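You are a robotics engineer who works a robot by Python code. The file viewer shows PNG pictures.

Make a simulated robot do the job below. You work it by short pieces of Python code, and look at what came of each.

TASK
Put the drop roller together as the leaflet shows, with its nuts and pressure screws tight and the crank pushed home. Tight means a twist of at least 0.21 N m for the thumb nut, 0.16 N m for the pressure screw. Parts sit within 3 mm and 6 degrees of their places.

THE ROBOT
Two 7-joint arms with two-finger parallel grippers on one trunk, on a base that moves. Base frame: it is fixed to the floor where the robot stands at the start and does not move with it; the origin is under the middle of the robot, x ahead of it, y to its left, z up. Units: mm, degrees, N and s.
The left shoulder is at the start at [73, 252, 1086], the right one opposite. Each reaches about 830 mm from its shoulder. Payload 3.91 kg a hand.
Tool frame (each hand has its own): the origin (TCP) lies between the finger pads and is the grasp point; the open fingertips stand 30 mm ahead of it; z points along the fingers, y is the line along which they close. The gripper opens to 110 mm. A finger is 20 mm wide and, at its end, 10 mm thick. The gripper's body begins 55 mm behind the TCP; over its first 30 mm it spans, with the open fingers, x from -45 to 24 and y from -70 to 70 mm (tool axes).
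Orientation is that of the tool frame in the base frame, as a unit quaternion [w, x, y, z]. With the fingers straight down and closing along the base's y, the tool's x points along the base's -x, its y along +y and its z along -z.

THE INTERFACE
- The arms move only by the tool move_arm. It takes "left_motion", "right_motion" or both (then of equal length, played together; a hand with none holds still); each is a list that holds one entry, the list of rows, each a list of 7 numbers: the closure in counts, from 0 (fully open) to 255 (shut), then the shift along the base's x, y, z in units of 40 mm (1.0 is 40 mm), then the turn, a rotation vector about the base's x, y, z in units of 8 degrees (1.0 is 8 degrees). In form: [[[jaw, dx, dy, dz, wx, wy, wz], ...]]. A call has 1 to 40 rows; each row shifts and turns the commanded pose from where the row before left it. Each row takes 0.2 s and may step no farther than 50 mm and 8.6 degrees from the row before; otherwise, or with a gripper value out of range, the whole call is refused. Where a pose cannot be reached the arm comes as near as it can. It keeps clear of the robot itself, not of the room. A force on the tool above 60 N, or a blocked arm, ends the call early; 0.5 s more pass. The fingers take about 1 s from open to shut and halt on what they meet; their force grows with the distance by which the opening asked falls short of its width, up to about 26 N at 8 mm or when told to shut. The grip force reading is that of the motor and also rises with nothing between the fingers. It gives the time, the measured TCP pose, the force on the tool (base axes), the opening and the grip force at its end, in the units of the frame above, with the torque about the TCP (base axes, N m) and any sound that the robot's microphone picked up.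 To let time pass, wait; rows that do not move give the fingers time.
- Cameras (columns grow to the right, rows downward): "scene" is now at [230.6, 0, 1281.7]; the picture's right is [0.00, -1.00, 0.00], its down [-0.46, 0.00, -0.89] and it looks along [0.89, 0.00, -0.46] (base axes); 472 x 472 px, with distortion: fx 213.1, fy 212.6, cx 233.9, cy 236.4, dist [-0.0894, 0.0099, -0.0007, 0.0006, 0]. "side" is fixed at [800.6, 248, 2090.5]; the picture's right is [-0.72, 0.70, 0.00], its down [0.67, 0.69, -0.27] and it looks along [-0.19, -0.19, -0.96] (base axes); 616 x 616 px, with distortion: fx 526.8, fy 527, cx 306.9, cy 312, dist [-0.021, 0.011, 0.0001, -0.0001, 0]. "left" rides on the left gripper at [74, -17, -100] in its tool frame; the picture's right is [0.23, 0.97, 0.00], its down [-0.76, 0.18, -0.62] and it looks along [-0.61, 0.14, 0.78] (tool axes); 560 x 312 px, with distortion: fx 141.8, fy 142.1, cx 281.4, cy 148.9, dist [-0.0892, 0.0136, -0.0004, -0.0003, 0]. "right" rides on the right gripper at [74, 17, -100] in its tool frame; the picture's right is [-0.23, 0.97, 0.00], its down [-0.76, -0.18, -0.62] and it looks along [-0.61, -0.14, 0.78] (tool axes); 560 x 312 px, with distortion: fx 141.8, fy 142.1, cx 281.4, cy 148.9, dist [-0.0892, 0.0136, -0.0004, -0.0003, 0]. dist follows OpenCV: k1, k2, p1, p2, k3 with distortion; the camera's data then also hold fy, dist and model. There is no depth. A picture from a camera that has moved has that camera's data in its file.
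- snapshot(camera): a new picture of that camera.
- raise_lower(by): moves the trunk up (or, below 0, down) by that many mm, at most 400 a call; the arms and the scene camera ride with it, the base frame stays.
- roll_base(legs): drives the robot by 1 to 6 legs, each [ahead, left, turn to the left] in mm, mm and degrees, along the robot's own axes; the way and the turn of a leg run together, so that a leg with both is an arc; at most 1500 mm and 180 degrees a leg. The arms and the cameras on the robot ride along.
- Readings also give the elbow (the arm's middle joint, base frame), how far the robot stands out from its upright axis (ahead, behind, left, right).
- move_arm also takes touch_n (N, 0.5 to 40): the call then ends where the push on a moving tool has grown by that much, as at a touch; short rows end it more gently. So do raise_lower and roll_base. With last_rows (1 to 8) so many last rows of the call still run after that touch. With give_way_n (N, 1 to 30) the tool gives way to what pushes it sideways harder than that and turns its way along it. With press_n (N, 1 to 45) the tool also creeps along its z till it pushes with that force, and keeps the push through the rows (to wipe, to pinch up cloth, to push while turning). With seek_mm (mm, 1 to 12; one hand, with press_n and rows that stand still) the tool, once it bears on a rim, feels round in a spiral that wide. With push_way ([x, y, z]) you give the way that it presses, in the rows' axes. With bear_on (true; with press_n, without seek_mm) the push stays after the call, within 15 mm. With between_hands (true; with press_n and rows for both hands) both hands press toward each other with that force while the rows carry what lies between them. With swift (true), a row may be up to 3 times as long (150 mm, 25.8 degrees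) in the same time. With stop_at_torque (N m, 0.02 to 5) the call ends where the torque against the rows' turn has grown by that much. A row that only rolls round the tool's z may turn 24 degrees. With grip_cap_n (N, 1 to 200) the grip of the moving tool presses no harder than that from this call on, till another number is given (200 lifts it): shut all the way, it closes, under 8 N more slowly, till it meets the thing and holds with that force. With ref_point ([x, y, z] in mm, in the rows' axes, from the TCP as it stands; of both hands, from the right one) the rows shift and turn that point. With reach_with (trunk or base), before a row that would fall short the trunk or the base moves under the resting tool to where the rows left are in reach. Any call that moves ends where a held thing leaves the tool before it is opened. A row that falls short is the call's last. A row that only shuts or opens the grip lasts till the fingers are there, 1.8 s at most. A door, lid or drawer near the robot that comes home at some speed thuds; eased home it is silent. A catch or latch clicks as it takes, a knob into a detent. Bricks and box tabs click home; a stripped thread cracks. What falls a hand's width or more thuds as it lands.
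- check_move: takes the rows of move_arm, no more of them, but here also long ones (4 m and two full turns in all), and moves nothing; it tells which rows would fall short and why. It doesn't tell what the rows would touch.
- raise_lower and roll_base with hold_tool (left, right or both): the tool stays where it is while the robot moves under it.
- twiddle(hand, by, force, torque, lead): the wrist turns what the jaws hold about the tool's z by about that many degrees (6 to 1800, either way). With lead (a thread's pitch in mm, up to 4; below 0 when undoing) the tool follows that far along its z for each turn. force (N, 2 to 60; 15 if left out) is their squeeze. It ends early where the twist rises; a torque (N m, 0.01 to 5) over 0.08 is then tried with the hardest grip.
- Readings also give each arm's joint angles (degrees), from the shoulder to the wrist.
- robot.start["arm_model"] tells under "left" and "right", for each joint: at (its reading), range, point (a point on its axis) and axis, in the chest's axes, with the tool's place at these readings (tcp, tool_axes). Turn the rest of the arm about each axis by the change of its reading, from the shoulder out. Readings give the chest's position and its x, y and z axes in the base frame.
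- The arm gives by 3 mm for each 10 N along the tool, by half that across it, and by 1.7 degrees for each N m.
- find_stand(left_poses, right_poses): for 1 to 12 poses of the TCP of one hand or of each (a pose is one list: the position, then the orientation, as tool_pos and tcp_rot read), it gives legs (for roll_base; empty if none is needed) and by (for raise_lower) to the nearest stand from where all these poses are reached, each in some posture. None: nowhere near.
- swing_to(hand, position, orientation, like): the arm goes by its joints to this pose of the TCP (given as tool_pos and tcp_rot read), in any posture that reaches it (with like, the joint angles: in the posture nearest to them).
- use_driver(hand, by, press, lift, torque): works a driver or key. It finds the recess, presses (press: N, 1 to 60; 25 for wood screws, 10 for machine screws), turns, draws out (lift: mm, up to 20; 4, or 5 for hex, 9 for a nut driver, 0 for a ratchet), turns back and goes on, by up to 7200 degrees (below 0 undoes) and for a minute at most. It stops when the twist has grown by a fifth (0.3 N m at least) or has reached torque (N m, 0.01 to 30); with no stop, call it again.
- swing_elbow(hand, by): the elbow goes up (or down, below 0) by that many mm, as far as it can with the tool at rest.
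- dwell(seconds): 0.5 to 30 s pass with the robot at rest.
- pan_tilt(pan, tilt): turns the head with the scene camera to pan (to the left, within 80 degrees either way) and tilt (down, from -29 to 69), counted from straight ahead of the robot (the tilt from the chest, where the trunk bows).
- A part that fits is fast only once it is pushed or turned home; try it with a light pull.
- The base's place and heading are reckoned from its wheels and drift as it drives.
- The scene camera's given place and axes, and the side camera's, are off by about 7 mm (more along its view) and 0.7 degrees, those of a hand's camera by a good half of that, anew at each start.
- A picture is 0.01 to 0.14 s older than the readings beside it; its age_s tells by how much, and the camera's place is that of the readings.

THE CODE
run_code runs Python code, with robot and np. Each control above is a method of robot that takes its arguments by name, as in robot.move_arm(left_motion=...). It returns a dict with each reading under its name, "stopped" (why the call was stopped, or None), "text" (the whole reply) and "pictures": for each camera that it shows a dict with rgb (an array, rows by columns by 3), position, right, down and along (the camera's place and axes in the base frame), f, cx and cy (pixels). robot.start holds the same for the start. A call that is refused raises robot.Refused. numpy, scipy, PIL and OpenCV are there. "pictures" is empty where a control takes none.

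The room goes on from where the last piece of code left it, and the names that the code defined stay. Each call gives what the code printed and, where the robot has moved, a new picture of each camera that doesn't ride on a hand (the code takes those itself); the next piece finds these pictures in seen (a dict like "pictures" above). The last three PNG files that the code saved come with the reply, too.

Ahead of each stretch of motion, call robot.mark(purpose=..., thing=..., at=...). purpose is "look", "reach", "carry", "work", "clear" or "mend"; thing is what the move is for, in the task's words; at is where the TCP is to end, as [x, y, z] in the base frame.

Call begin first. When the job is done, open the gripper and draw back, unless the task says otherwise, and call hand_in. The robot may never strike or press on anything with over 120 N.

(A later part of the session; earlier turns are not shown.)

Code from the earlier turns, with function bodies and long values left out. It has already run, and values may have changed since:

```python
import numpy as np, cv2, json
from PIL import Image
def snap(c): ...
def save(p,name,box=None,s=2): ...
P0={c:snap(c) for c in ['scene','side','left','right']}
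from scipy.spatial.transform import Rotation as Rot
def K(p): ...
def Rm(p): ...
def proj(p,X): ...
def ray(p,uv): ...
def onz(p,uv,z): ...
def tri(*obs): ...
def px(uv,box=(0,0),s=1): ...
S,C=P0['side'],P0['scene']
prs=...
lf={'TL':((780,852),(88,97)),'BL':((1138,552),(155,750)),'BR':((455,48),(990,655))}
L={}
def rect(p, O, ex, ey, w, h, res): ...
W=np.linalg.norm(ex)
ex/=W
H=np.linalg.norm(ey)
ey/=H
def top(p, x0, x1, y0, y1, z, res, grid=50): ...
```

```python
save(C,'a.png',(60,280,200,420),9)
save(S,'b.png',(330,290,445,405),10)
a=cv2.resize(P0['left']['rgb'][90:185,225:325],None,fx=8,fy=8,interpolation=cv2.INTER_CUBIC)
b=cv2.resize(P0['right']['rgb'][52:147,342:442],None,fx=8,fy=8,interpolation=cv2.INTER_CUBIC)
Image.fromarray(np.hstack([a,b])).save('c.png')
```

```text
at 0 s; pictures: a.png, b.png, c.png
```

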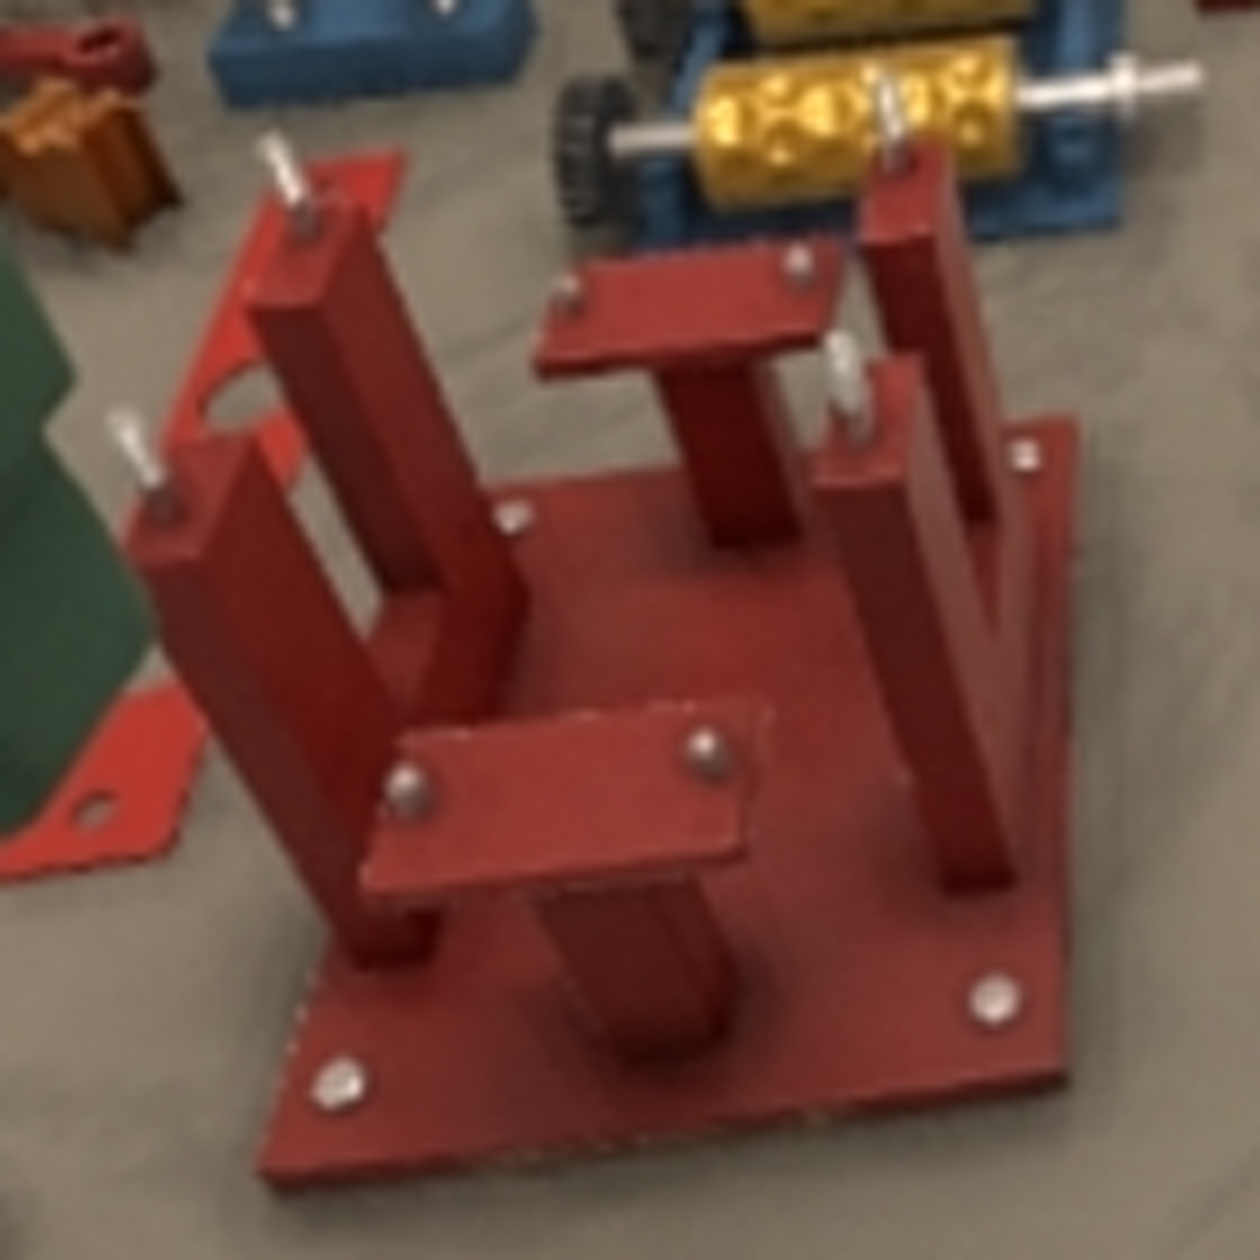

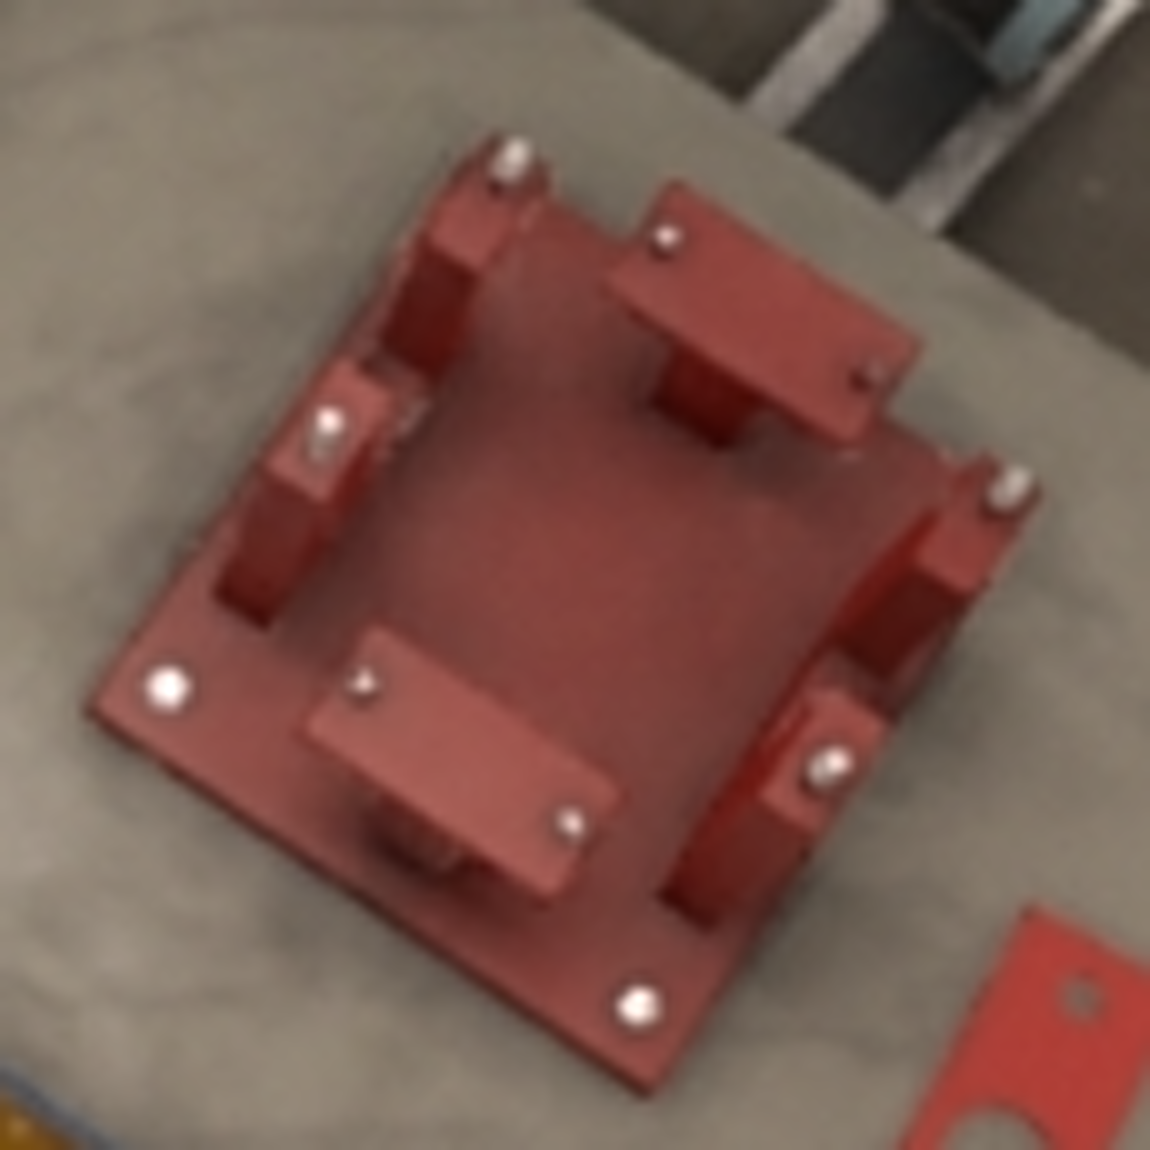

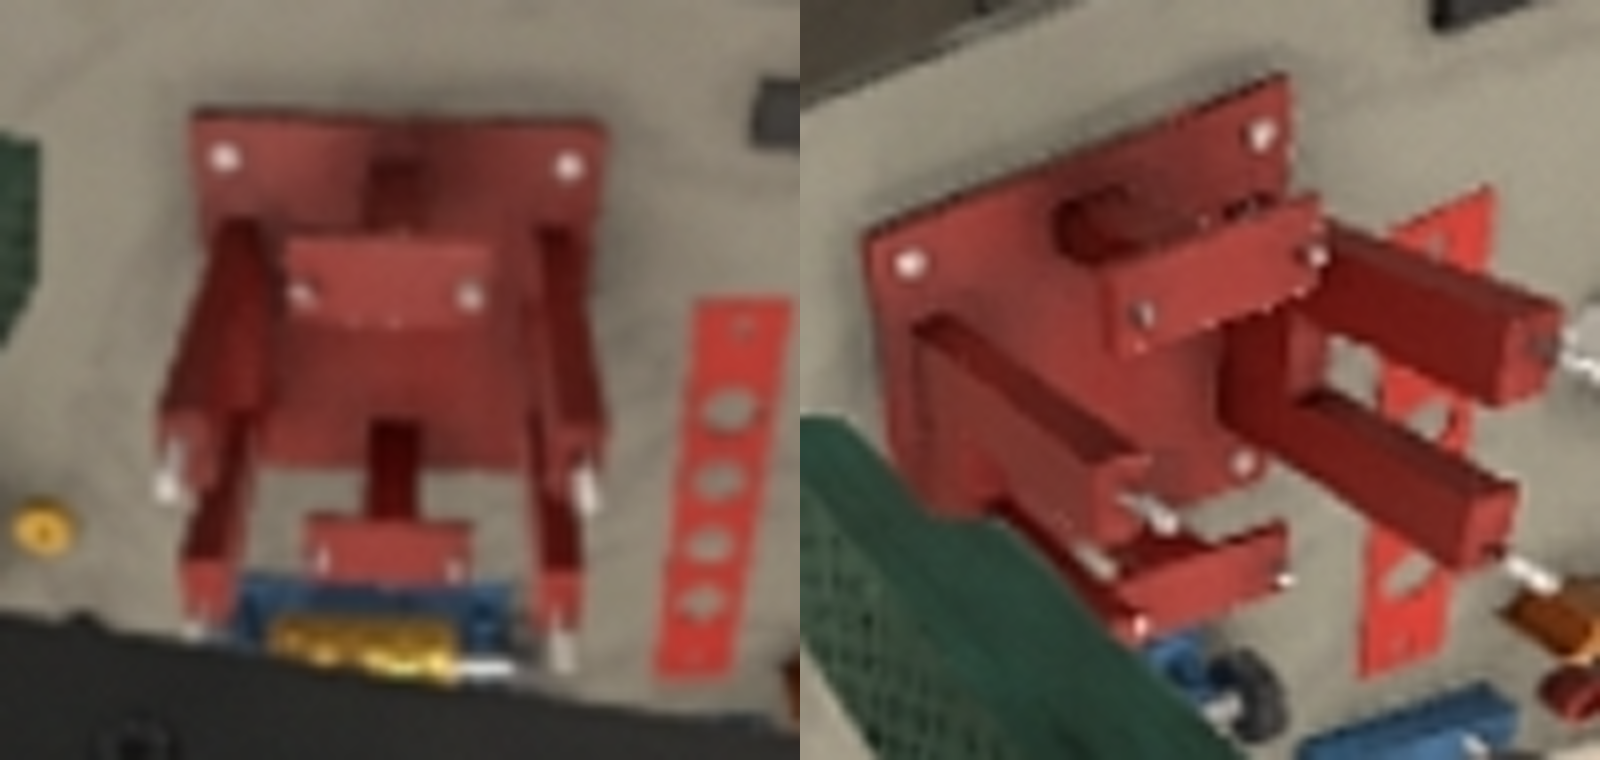

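```python
from scipy.optimize import least_squares
names=['su','sv','zs','bu','bv','zb','pi','po','vc','w','zp','stu','zst','bi','bo','bw','zbr','pu','pv','zpin','zsill']
g0=dict(su=66,sv=66,zs=856,bu=78,bv=78,zb=853,pi=17,po=46,vc=63,w=8,zp=995,stu=35,zst=1014,bi=50,bo=78,bw=32,zbr=935,pu=66,pv=26,zpin=942,zsill=895)
ob0=[]
def add(L_,cam,box,s,d):
    for e,uv in d.items(): L_.append((cam,e,px(uv,box,s)))
add(ob0,'scene',(60,280),9,{'-su,sv,zs':(338,1083),'-su,-sv,zs':(995,998),'su,sv,zs':(513,517),'su,-sv,zs':(1025,455),
'-bu,bv,zb':(258,1172),'-bu,-bv,zb':(1068,1068),'bu,-bv,zb':(1078,415),
'-po,vc+w,zp':(122,560),'-po,vc-w,zp':(197,560),'-pi,vc-w,zp':(250,432),'pi,vc+w,zp':(245,308),'pi,vc-w,zp':(318,302),'po,vc-w,zp':(358,208),
'-po,-vc+w,zp':(815,485),'-po,-vc-w,zp':(905,477),'-pi,-vc-w,zp':(922,355),'pi,-vc+w,zp':(860,242),'pi,-vc-w,zp':(935,235),'po,-vc-w,zp':(945,145),
'-stu,vc,zst':(122,420),'stu,vc,zst':(272,145),'-stu,-vc,zst':(840,340),'stu,-vc,zst':(882,78),
'-bo,bw,zbr':(360,882),'-bo,-bw,zbr':(745,845),'-bi,bw,zbr':(402,735),'bi,bw,zbr':(535,362),'bi,-bw,zbr':(835,325),'bo,-bw,zbr':(845,240),'bo,bw,zbr':(562,262),
'-pu,pv,zpin':(405,778),'-pu,-pv,zpin':(703,742),'pu,pv,zpin':(565,288),'pu,-pv,zpin':(798,260),
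'pi,vc+w,zsill':(385,592),'pi,vc-w,zsill':(440,590),'pi,-vc-w,zsill':(995,520),
'-po,-vc+w,zb':(948,892),'-po,-vc-w,zb':(1015,885),'-po,vc+w,zb':(355,968),'-po,vc-w,zb':(425,962)})
add(ob0,'side',(330,290),10,{'su,-sv,zs':(168,688),'su,sv,zs':(637,1005),'bu,-bv,zb':(88,708),'bu,bv,zb':(650,1092),
'-stu,-vc,zst':(515,155),'stu,-vc,zst':(328,420),'-stu,vc,zst':(1013,483),'stu,vc,zst':(833,762),
'po,-vc-w,zp':(265,465),'po,-vc+w,zp':(318,500),'pi,-vc+w,zp':(395,395),'pi,-vc-w,zp':(343,360),
'po,vc-w,zp':(762,790),'po,vc+w,zp':(815,825),'pi,vc+w,zp':(888,722),'pi,vc-w,zp':(835,685),
'-pi,-vc-w,zp':(425,235),'-pi,-vc+w,zp':(478,270),'-pi,vc-w,zp':(915,560),'-pi,vc+w,zp':(968,595),'-po,vc+w,zp':(1042,490),
'-bo,-bw,zbr':(675,180),'-bo,bw,zbr':(920,345),'-bi,bw,zbr':(850,445),'-bi,-bw,zbr':(605,280),
'bi,-bw,zbr':(375,625),'bi,bw,zbr':(625,795),'bo,bw,zbr':(550,900),'bo,-bw,zbr':(302,730),
'-pu,-pv,zpin':(665,236),'-pu,pv,zpin':(873,374),'pu,-pv,zpin':(363,681),'pu,pv,zpin':(571,821)})
add(ob0,'left',(225,90),8,{'-su,-sv,zs':(224,157),'-su,sv,zs':(568,165),'-stu,-vc,zst':(165,492),'-stu,vc,zst':(589,502),'-bu,-bv,zb':(190,120),'-bu,bv,zb':(610,130),'-bo,-bw,zbr':(288,240),'-bo,bw,zbr':(492,246),'-pu,pv,zpin':(470,300)})
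add(ob0,'right',(342,52),8,{'-su,-sv,zs':(110,263),'-su,sv,zs':(462,133),'su,sv,zs':(443,463),'-stu,-vc,zst':(372,524),'stu,vc,zst':(752,587),'-bu,-bv,zb':(65,243),'-bu,bv,zb':(492,76),
'pi,vc+w,zp':(718,487),'pi,vc-w,zp':(677,497),'po,vc-w,zp':(660,573),'-pi,vc-w,zp':(702,405),'-po,vc-w,zp':(715,317),'-po,vc+w,zp':(762,303),'pi,vc+w,zsill':(522,390),'-pu,pv,zpin':(518,255),'pu,pv,zpin':(488,579),'pu,-pv,zpin':(340,627)})
def corr(p,d):
    # d: 3 shift (camera axes), 3 rot deg (camera axes)
    q=dict(p);M=Rm(p);q['position']=p['position']+np.array(d[:3])@M
    M2=Rot.from_rotvec(np.radians(d[3:6])).as_matrix().T@M
    q['right'],q['down'],q['along']=M2;return q
def fw(f,P): # frame pose f=(x,y,yaw)
    P=np.atleast_2d(np.array(P,float));c,s=np.cos(np.radians(f[2])),np.sin(np.radians(f[2]))
    return np.c_[f[0]+c*P[:,0]-s*P[:,1],f[1]+s*P[:,0]+c*P[:,1],P[:,2]]
cams=['scene','side','left','right']
sig={'scene':[3,3,5,.4,.4,.4],'side':[3,3,5,.4,.4,.4],'left':[2,2,3,.25,.25,.25],'right':[2,2,3,.25,.25,.25]}
def res(x):
    f=x[:3];g=dict(zip(names,x[3:3+len(names)]));D=x[3+len(names):].reshape(4,6)
    cc={c:corr(P0[c],D[i]) for i,c in enumerate(cams)};r=[]
    for c,e,uv in ob0: r+=list((proj(cc[c],fw(f,eval(e,{},g)))[0]-uv)/0.4)
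    for i,c in enumerate(cams): r+=list(D[i]/sig[c])
    return np.array(r)
x0=np.r_[489,198,11,[g0[n] for n in names],np.zeros(24)]
o=least_squares(res,x0,loss='soft_l1');x=o.x
F0=x[:3];G=dict(zip(names,x[3:3+len(names)]));D0=dict(zip(cams,x[3+len(names):].reshape(4,6)))
print(F0,{k:round(v,1) for k,v in G.items()});print({k:np.round(v,2).tolist() for k,v in D0.items()});print(np.std(res(x))*.4)
```

```text
[487.7 195.1  10.8] {'su': np.float64(70.4), 'sv': np.float64(66.0), 'zs': np.float64(863.2), 'bu': np.float64(84.6), 'bv': np.float64(79.5), 'zb': np.float64(860.2), 'pi': np.float64(16.7), 'po': np.float64(44.6), 'vc': np.float64(62.1), 'w': np.float64(6.8), 'zp': np.float64(995.2), 'stu': np.float64(35.8), 'zst': np.float64(1021.4), 'bi': np.float64(47.9), 'bo': np.float64(76.9), 'bw': np.float64(33.4), 'zbr': np.float64(941.6), 'pu': np.float64(61.8), 'pv': np.float64(27.2), 'zpin': np.float64(950.2), 'zsill': np.float64(904.8)}
{'scene': [1.35, -0.66, -3.98, 0.52, 0.07, 0.17], 'side': [-0.06, 0.33, -1.06, 0.15, -0.01, -0.05], 'left': [-0.6, 0.39, -2.04, -0.11, -0.06, 0.16], 'right': [1.23, -1.04, 4.27, 0.11, 0.56, -0.01]}
0.3091574772208533
at 0 s; pictures: none, as the robot has not moved
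```

```python
def Rdown(yaw,tilt=0,roll=0):
    # fingers down, tool y along base y at yaw 0; tilt>0: fingers point ahead (along the yawed x)
    return Rot.from_euler('z',yaw,degrees=True)*Rot.from_euler('x',roll,degrees=True)*Rot.from_euler('y',-tilt,degrees=True)*Rot.from_quat([0,1,0,0])
def q(R): x=R.as_quat(); return [float(x[3]),float(x[0]),float(x[1]),float(x[2])]
def Rq(w): return Rot.from_quat([w[1],w[2],w[3],w[0]])
def pose(p,R): return [float(a) for a in p]+q(R)
Lp={'B':((660,480,885),Rdown(-10)),'A':((650,535,890),Rdown(0)),'rol':((760,235,890),Rdown(100)),'tray':((505,472,885),Rdown(-35)),'crank':((725,517,885),Rdown(0)),
 'cap1':((823,127,883),Rdown(5)),'cap2':((985,160,883),Rdown(4,40)),'nut':((921,106,883),Rdown(0,30)),'fr':((488,195,1060),Rdown(11)),'fr2':((488,195,950),Rdown(11))}
Rp={'C':((680,-480,890),Rdown(-20)),'D':((495,-358,885),Rdown(-85)),'g1':((692,-405,885),Rdown(-78)),'nut':((458,-110,883),Rdown(0)),'tray':((857,-362,885),Rdown(20)),'fr':((500,135,1060),Rdown(11)),'fr2':((500,135,950),Rdown(11))}
for k,v in Lp.items():
    r=robot.find_stand(left_poses=[pose(*v)]); print('L',k,r['text'][:200])
for k,v in Rp.items():
    r=robot.find_stand(right_poses=[pose(*v)]); print('R',k,r['text'][:200])
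r=robot.find_stand(left_poses=[pose(*v) for v in Lp.values()],right_poses=[pose(*v) for v in Rp.values()]);print(r)
```

```text
L B legs: [[150.0, 0.0, 0.0]]
by: 0.0
L A legs: [[150.0, 0.0, 0.0]]
by: 0.0
L rol legs: [[225.0, 0.0, 0.0]]
by: 0.0
L tray legs: []
by: 0.0
L crank legs: [[150.0, 150.0, 0.0]]
by: 0.0
L cap1 legs: [[300.0, 0.0, 0.0]]
by: 0.0
L cap2 legs: [[300.0, 0.0, 0.0]]
by: 0.0
L nut legs: [[300.0, 0.0, 0.0]]
by: 0.0
L fr legs: []
by: 0.0
L fr2 legs: []
by: 0.0
R C legs: [[150.0, 0.0, 0.0]]
by: 0.0
R D legs: []
by: 0.0
R g1 legs: [[150.0, 0.0, 0.0]]
by: 0.0
R nut legs: []
by: 0.0
R tray legs: [[300.0, 0.0, 0.0]]
by: 0.0
R fr legs: [[75.0, 75.0, 0.0]]
by: 0.0
R fr2 legs: [[75.0, 75.0, 0.0]]
by: 0.0
{'stopped': None, 'text': 'legs: None\nby: None', 'legs': None, 'by': None, 'pictures': {}}
at 0 s; pictures: scene, side
```

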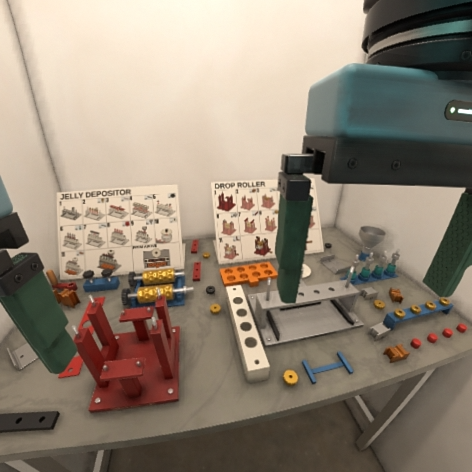

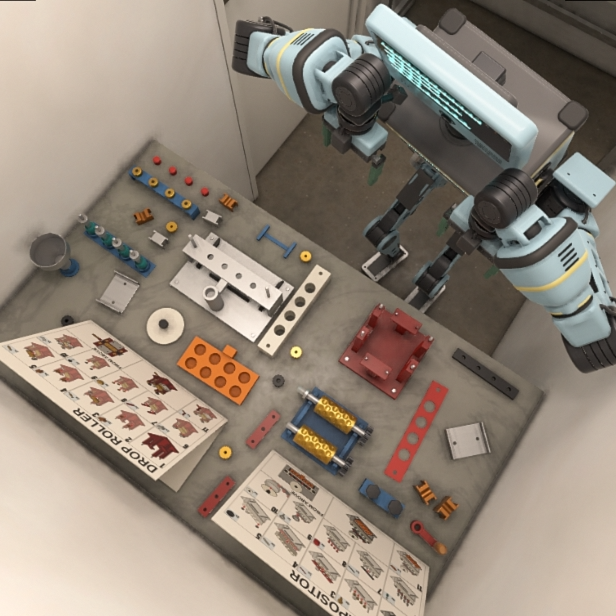

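```python
save(C,'a.png',(260,0,472,320),4)
save(C,'b.png',(30,255,130,320),12)
save(S,'c.png',(350,465,470,565),10)
```

```text
at 0 s; pictures: a.png, b.png, c.png
```

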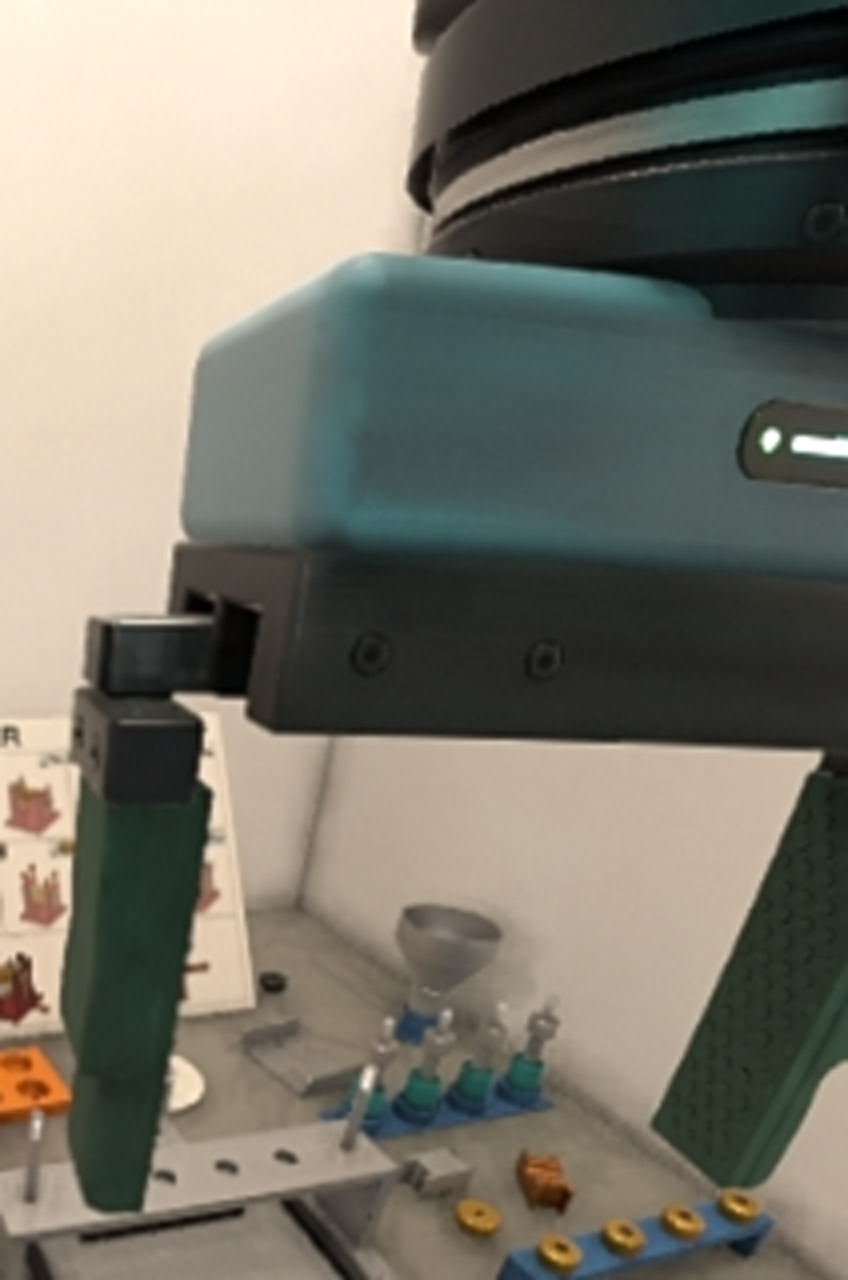

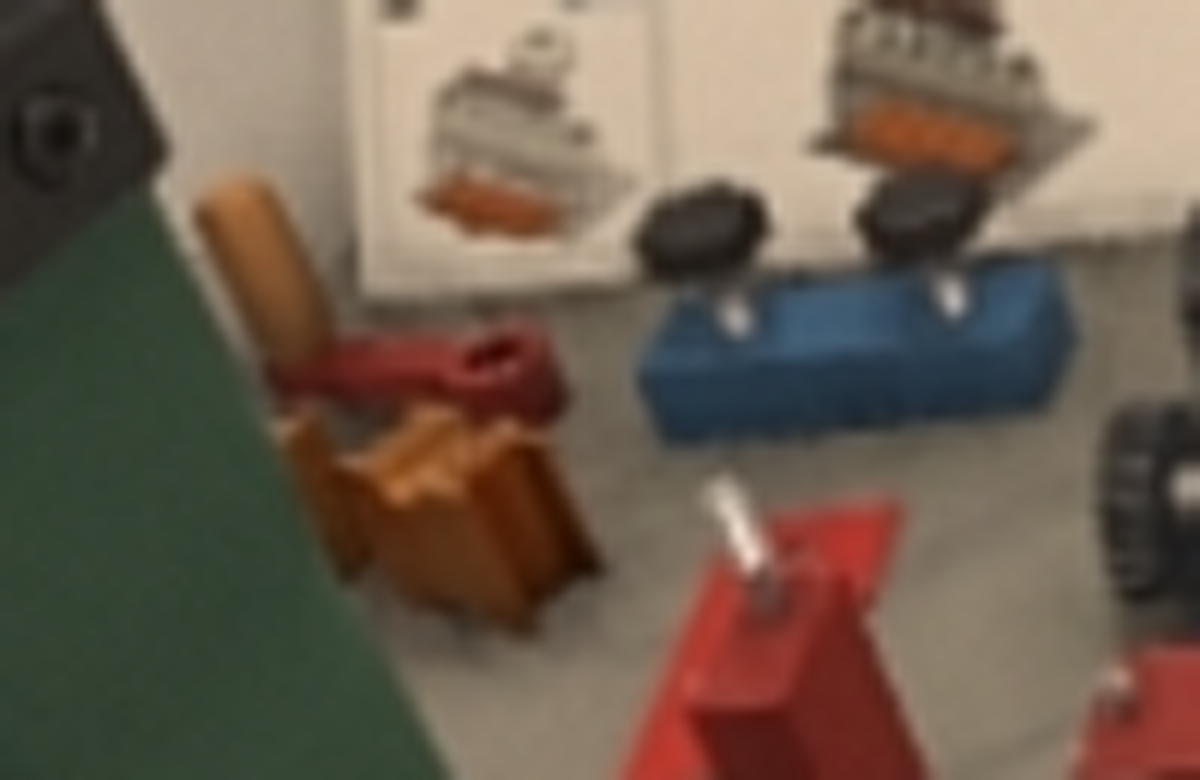

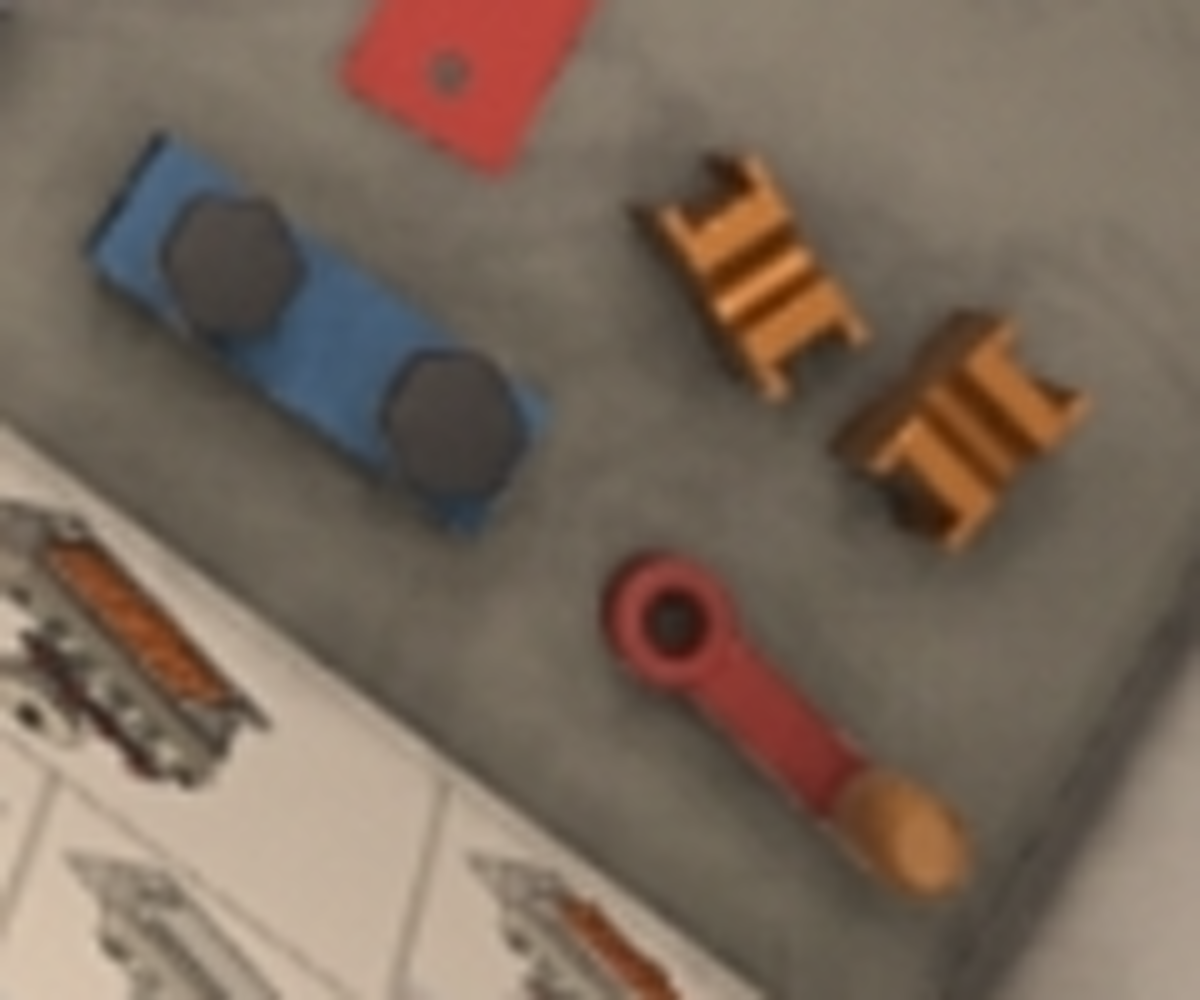

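```python
Sc=corr(S,D0['side']);Cc=corr(C,D0['scene'])
print('B top corner',tri((Sc,px((668,212),(350,465),10)),(Cc,px((545,435),(30,255),12))))
print('B bottom corner',tri((Sc,px((630,208),(350,465),10)),(Cc,px((603,568),(30,255),12))))
print('feet',onz(Sc,px((730,540),s=2),20),onz(Sc,px((750,560),s=2),20),onz(Sc,px((815,510),s=2),20),onz(Sc,px((888,580),s=2),20))
a=cv2.resize(C['rgb'][280:370,350:440],None,fx=12,fy=12,interpolation=cv2.INTER_CUBIC);Image.fromarray(a).save('a.png')
save(S,'b.png',(125,185,245,255),11)
save(S,'c.png',(340,130,480,330),6)
AM=robot.start['arm_model']
def fk(h,qd):
    m=AM[h];R=np.eye(3);t=np.zeros(3);pts=[];axs=[]
    for i in range(7):
        a=np.array(m['axis'][i]);a=a/np.linalg.norm(a);p=np.array(m['point'][i])
        pts.append(R@p+t);axs.append(R@a)
        Ri=Rot.from_rotvec(a*np.radians(qd[i]-m['at'][i])).as_matrix()
        t=R@(p-Ri@p)+t;R=R@Ri
    return R@np.array(m['tcp'])+t,R@np.array(m['tool_axes']).T,np.array(pts),np.array(axs)
st=robot.start
cp=np.array(st['chest position']);cR=np.array(st['chest axes']).T
for h in ['left','right']:
    p,R,pts,_=fk(h,st[h+'_joint angles']);print(cp+cR@p,np.round(cR@R,2).tolist(),cp+cR@pts[3],cp+cR@pts[5])
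```

```text
B top corner (array([665.8, 448.7, 893.3]), [0.6976169898302023, 0.6976169898302157])
B bottom corner (array([666.3, 449.5, 851. ]), [0.39180639655541766, 0.39180639655548755])
feet [  87.5 -139.    20. ] [ 89.4 -79.1  20. ] [-90.  -60.9  20. ] [-84.5 150.6  20. ]
[ 317.6  181.9 1172.9] [[-1.0, -0.0, -0.0], [-0.0, 1.0, -0.0], [0.0, -0.0, -1.0]] [ 308.4  452.  1213.6] [ 317.7  182.1 1363. ]
[ 351.7  -98.1 1208. ] [[-1.0, -0.0, 0.0], [-0.0, 1.0, -0.0], [-0.0, -0.0, -1.0]] [ 339.1 -368.9 1251. ] [ 351.3  -97.7 1398. ]
at 0 s; pictures: a.png, b.png, c.png
```

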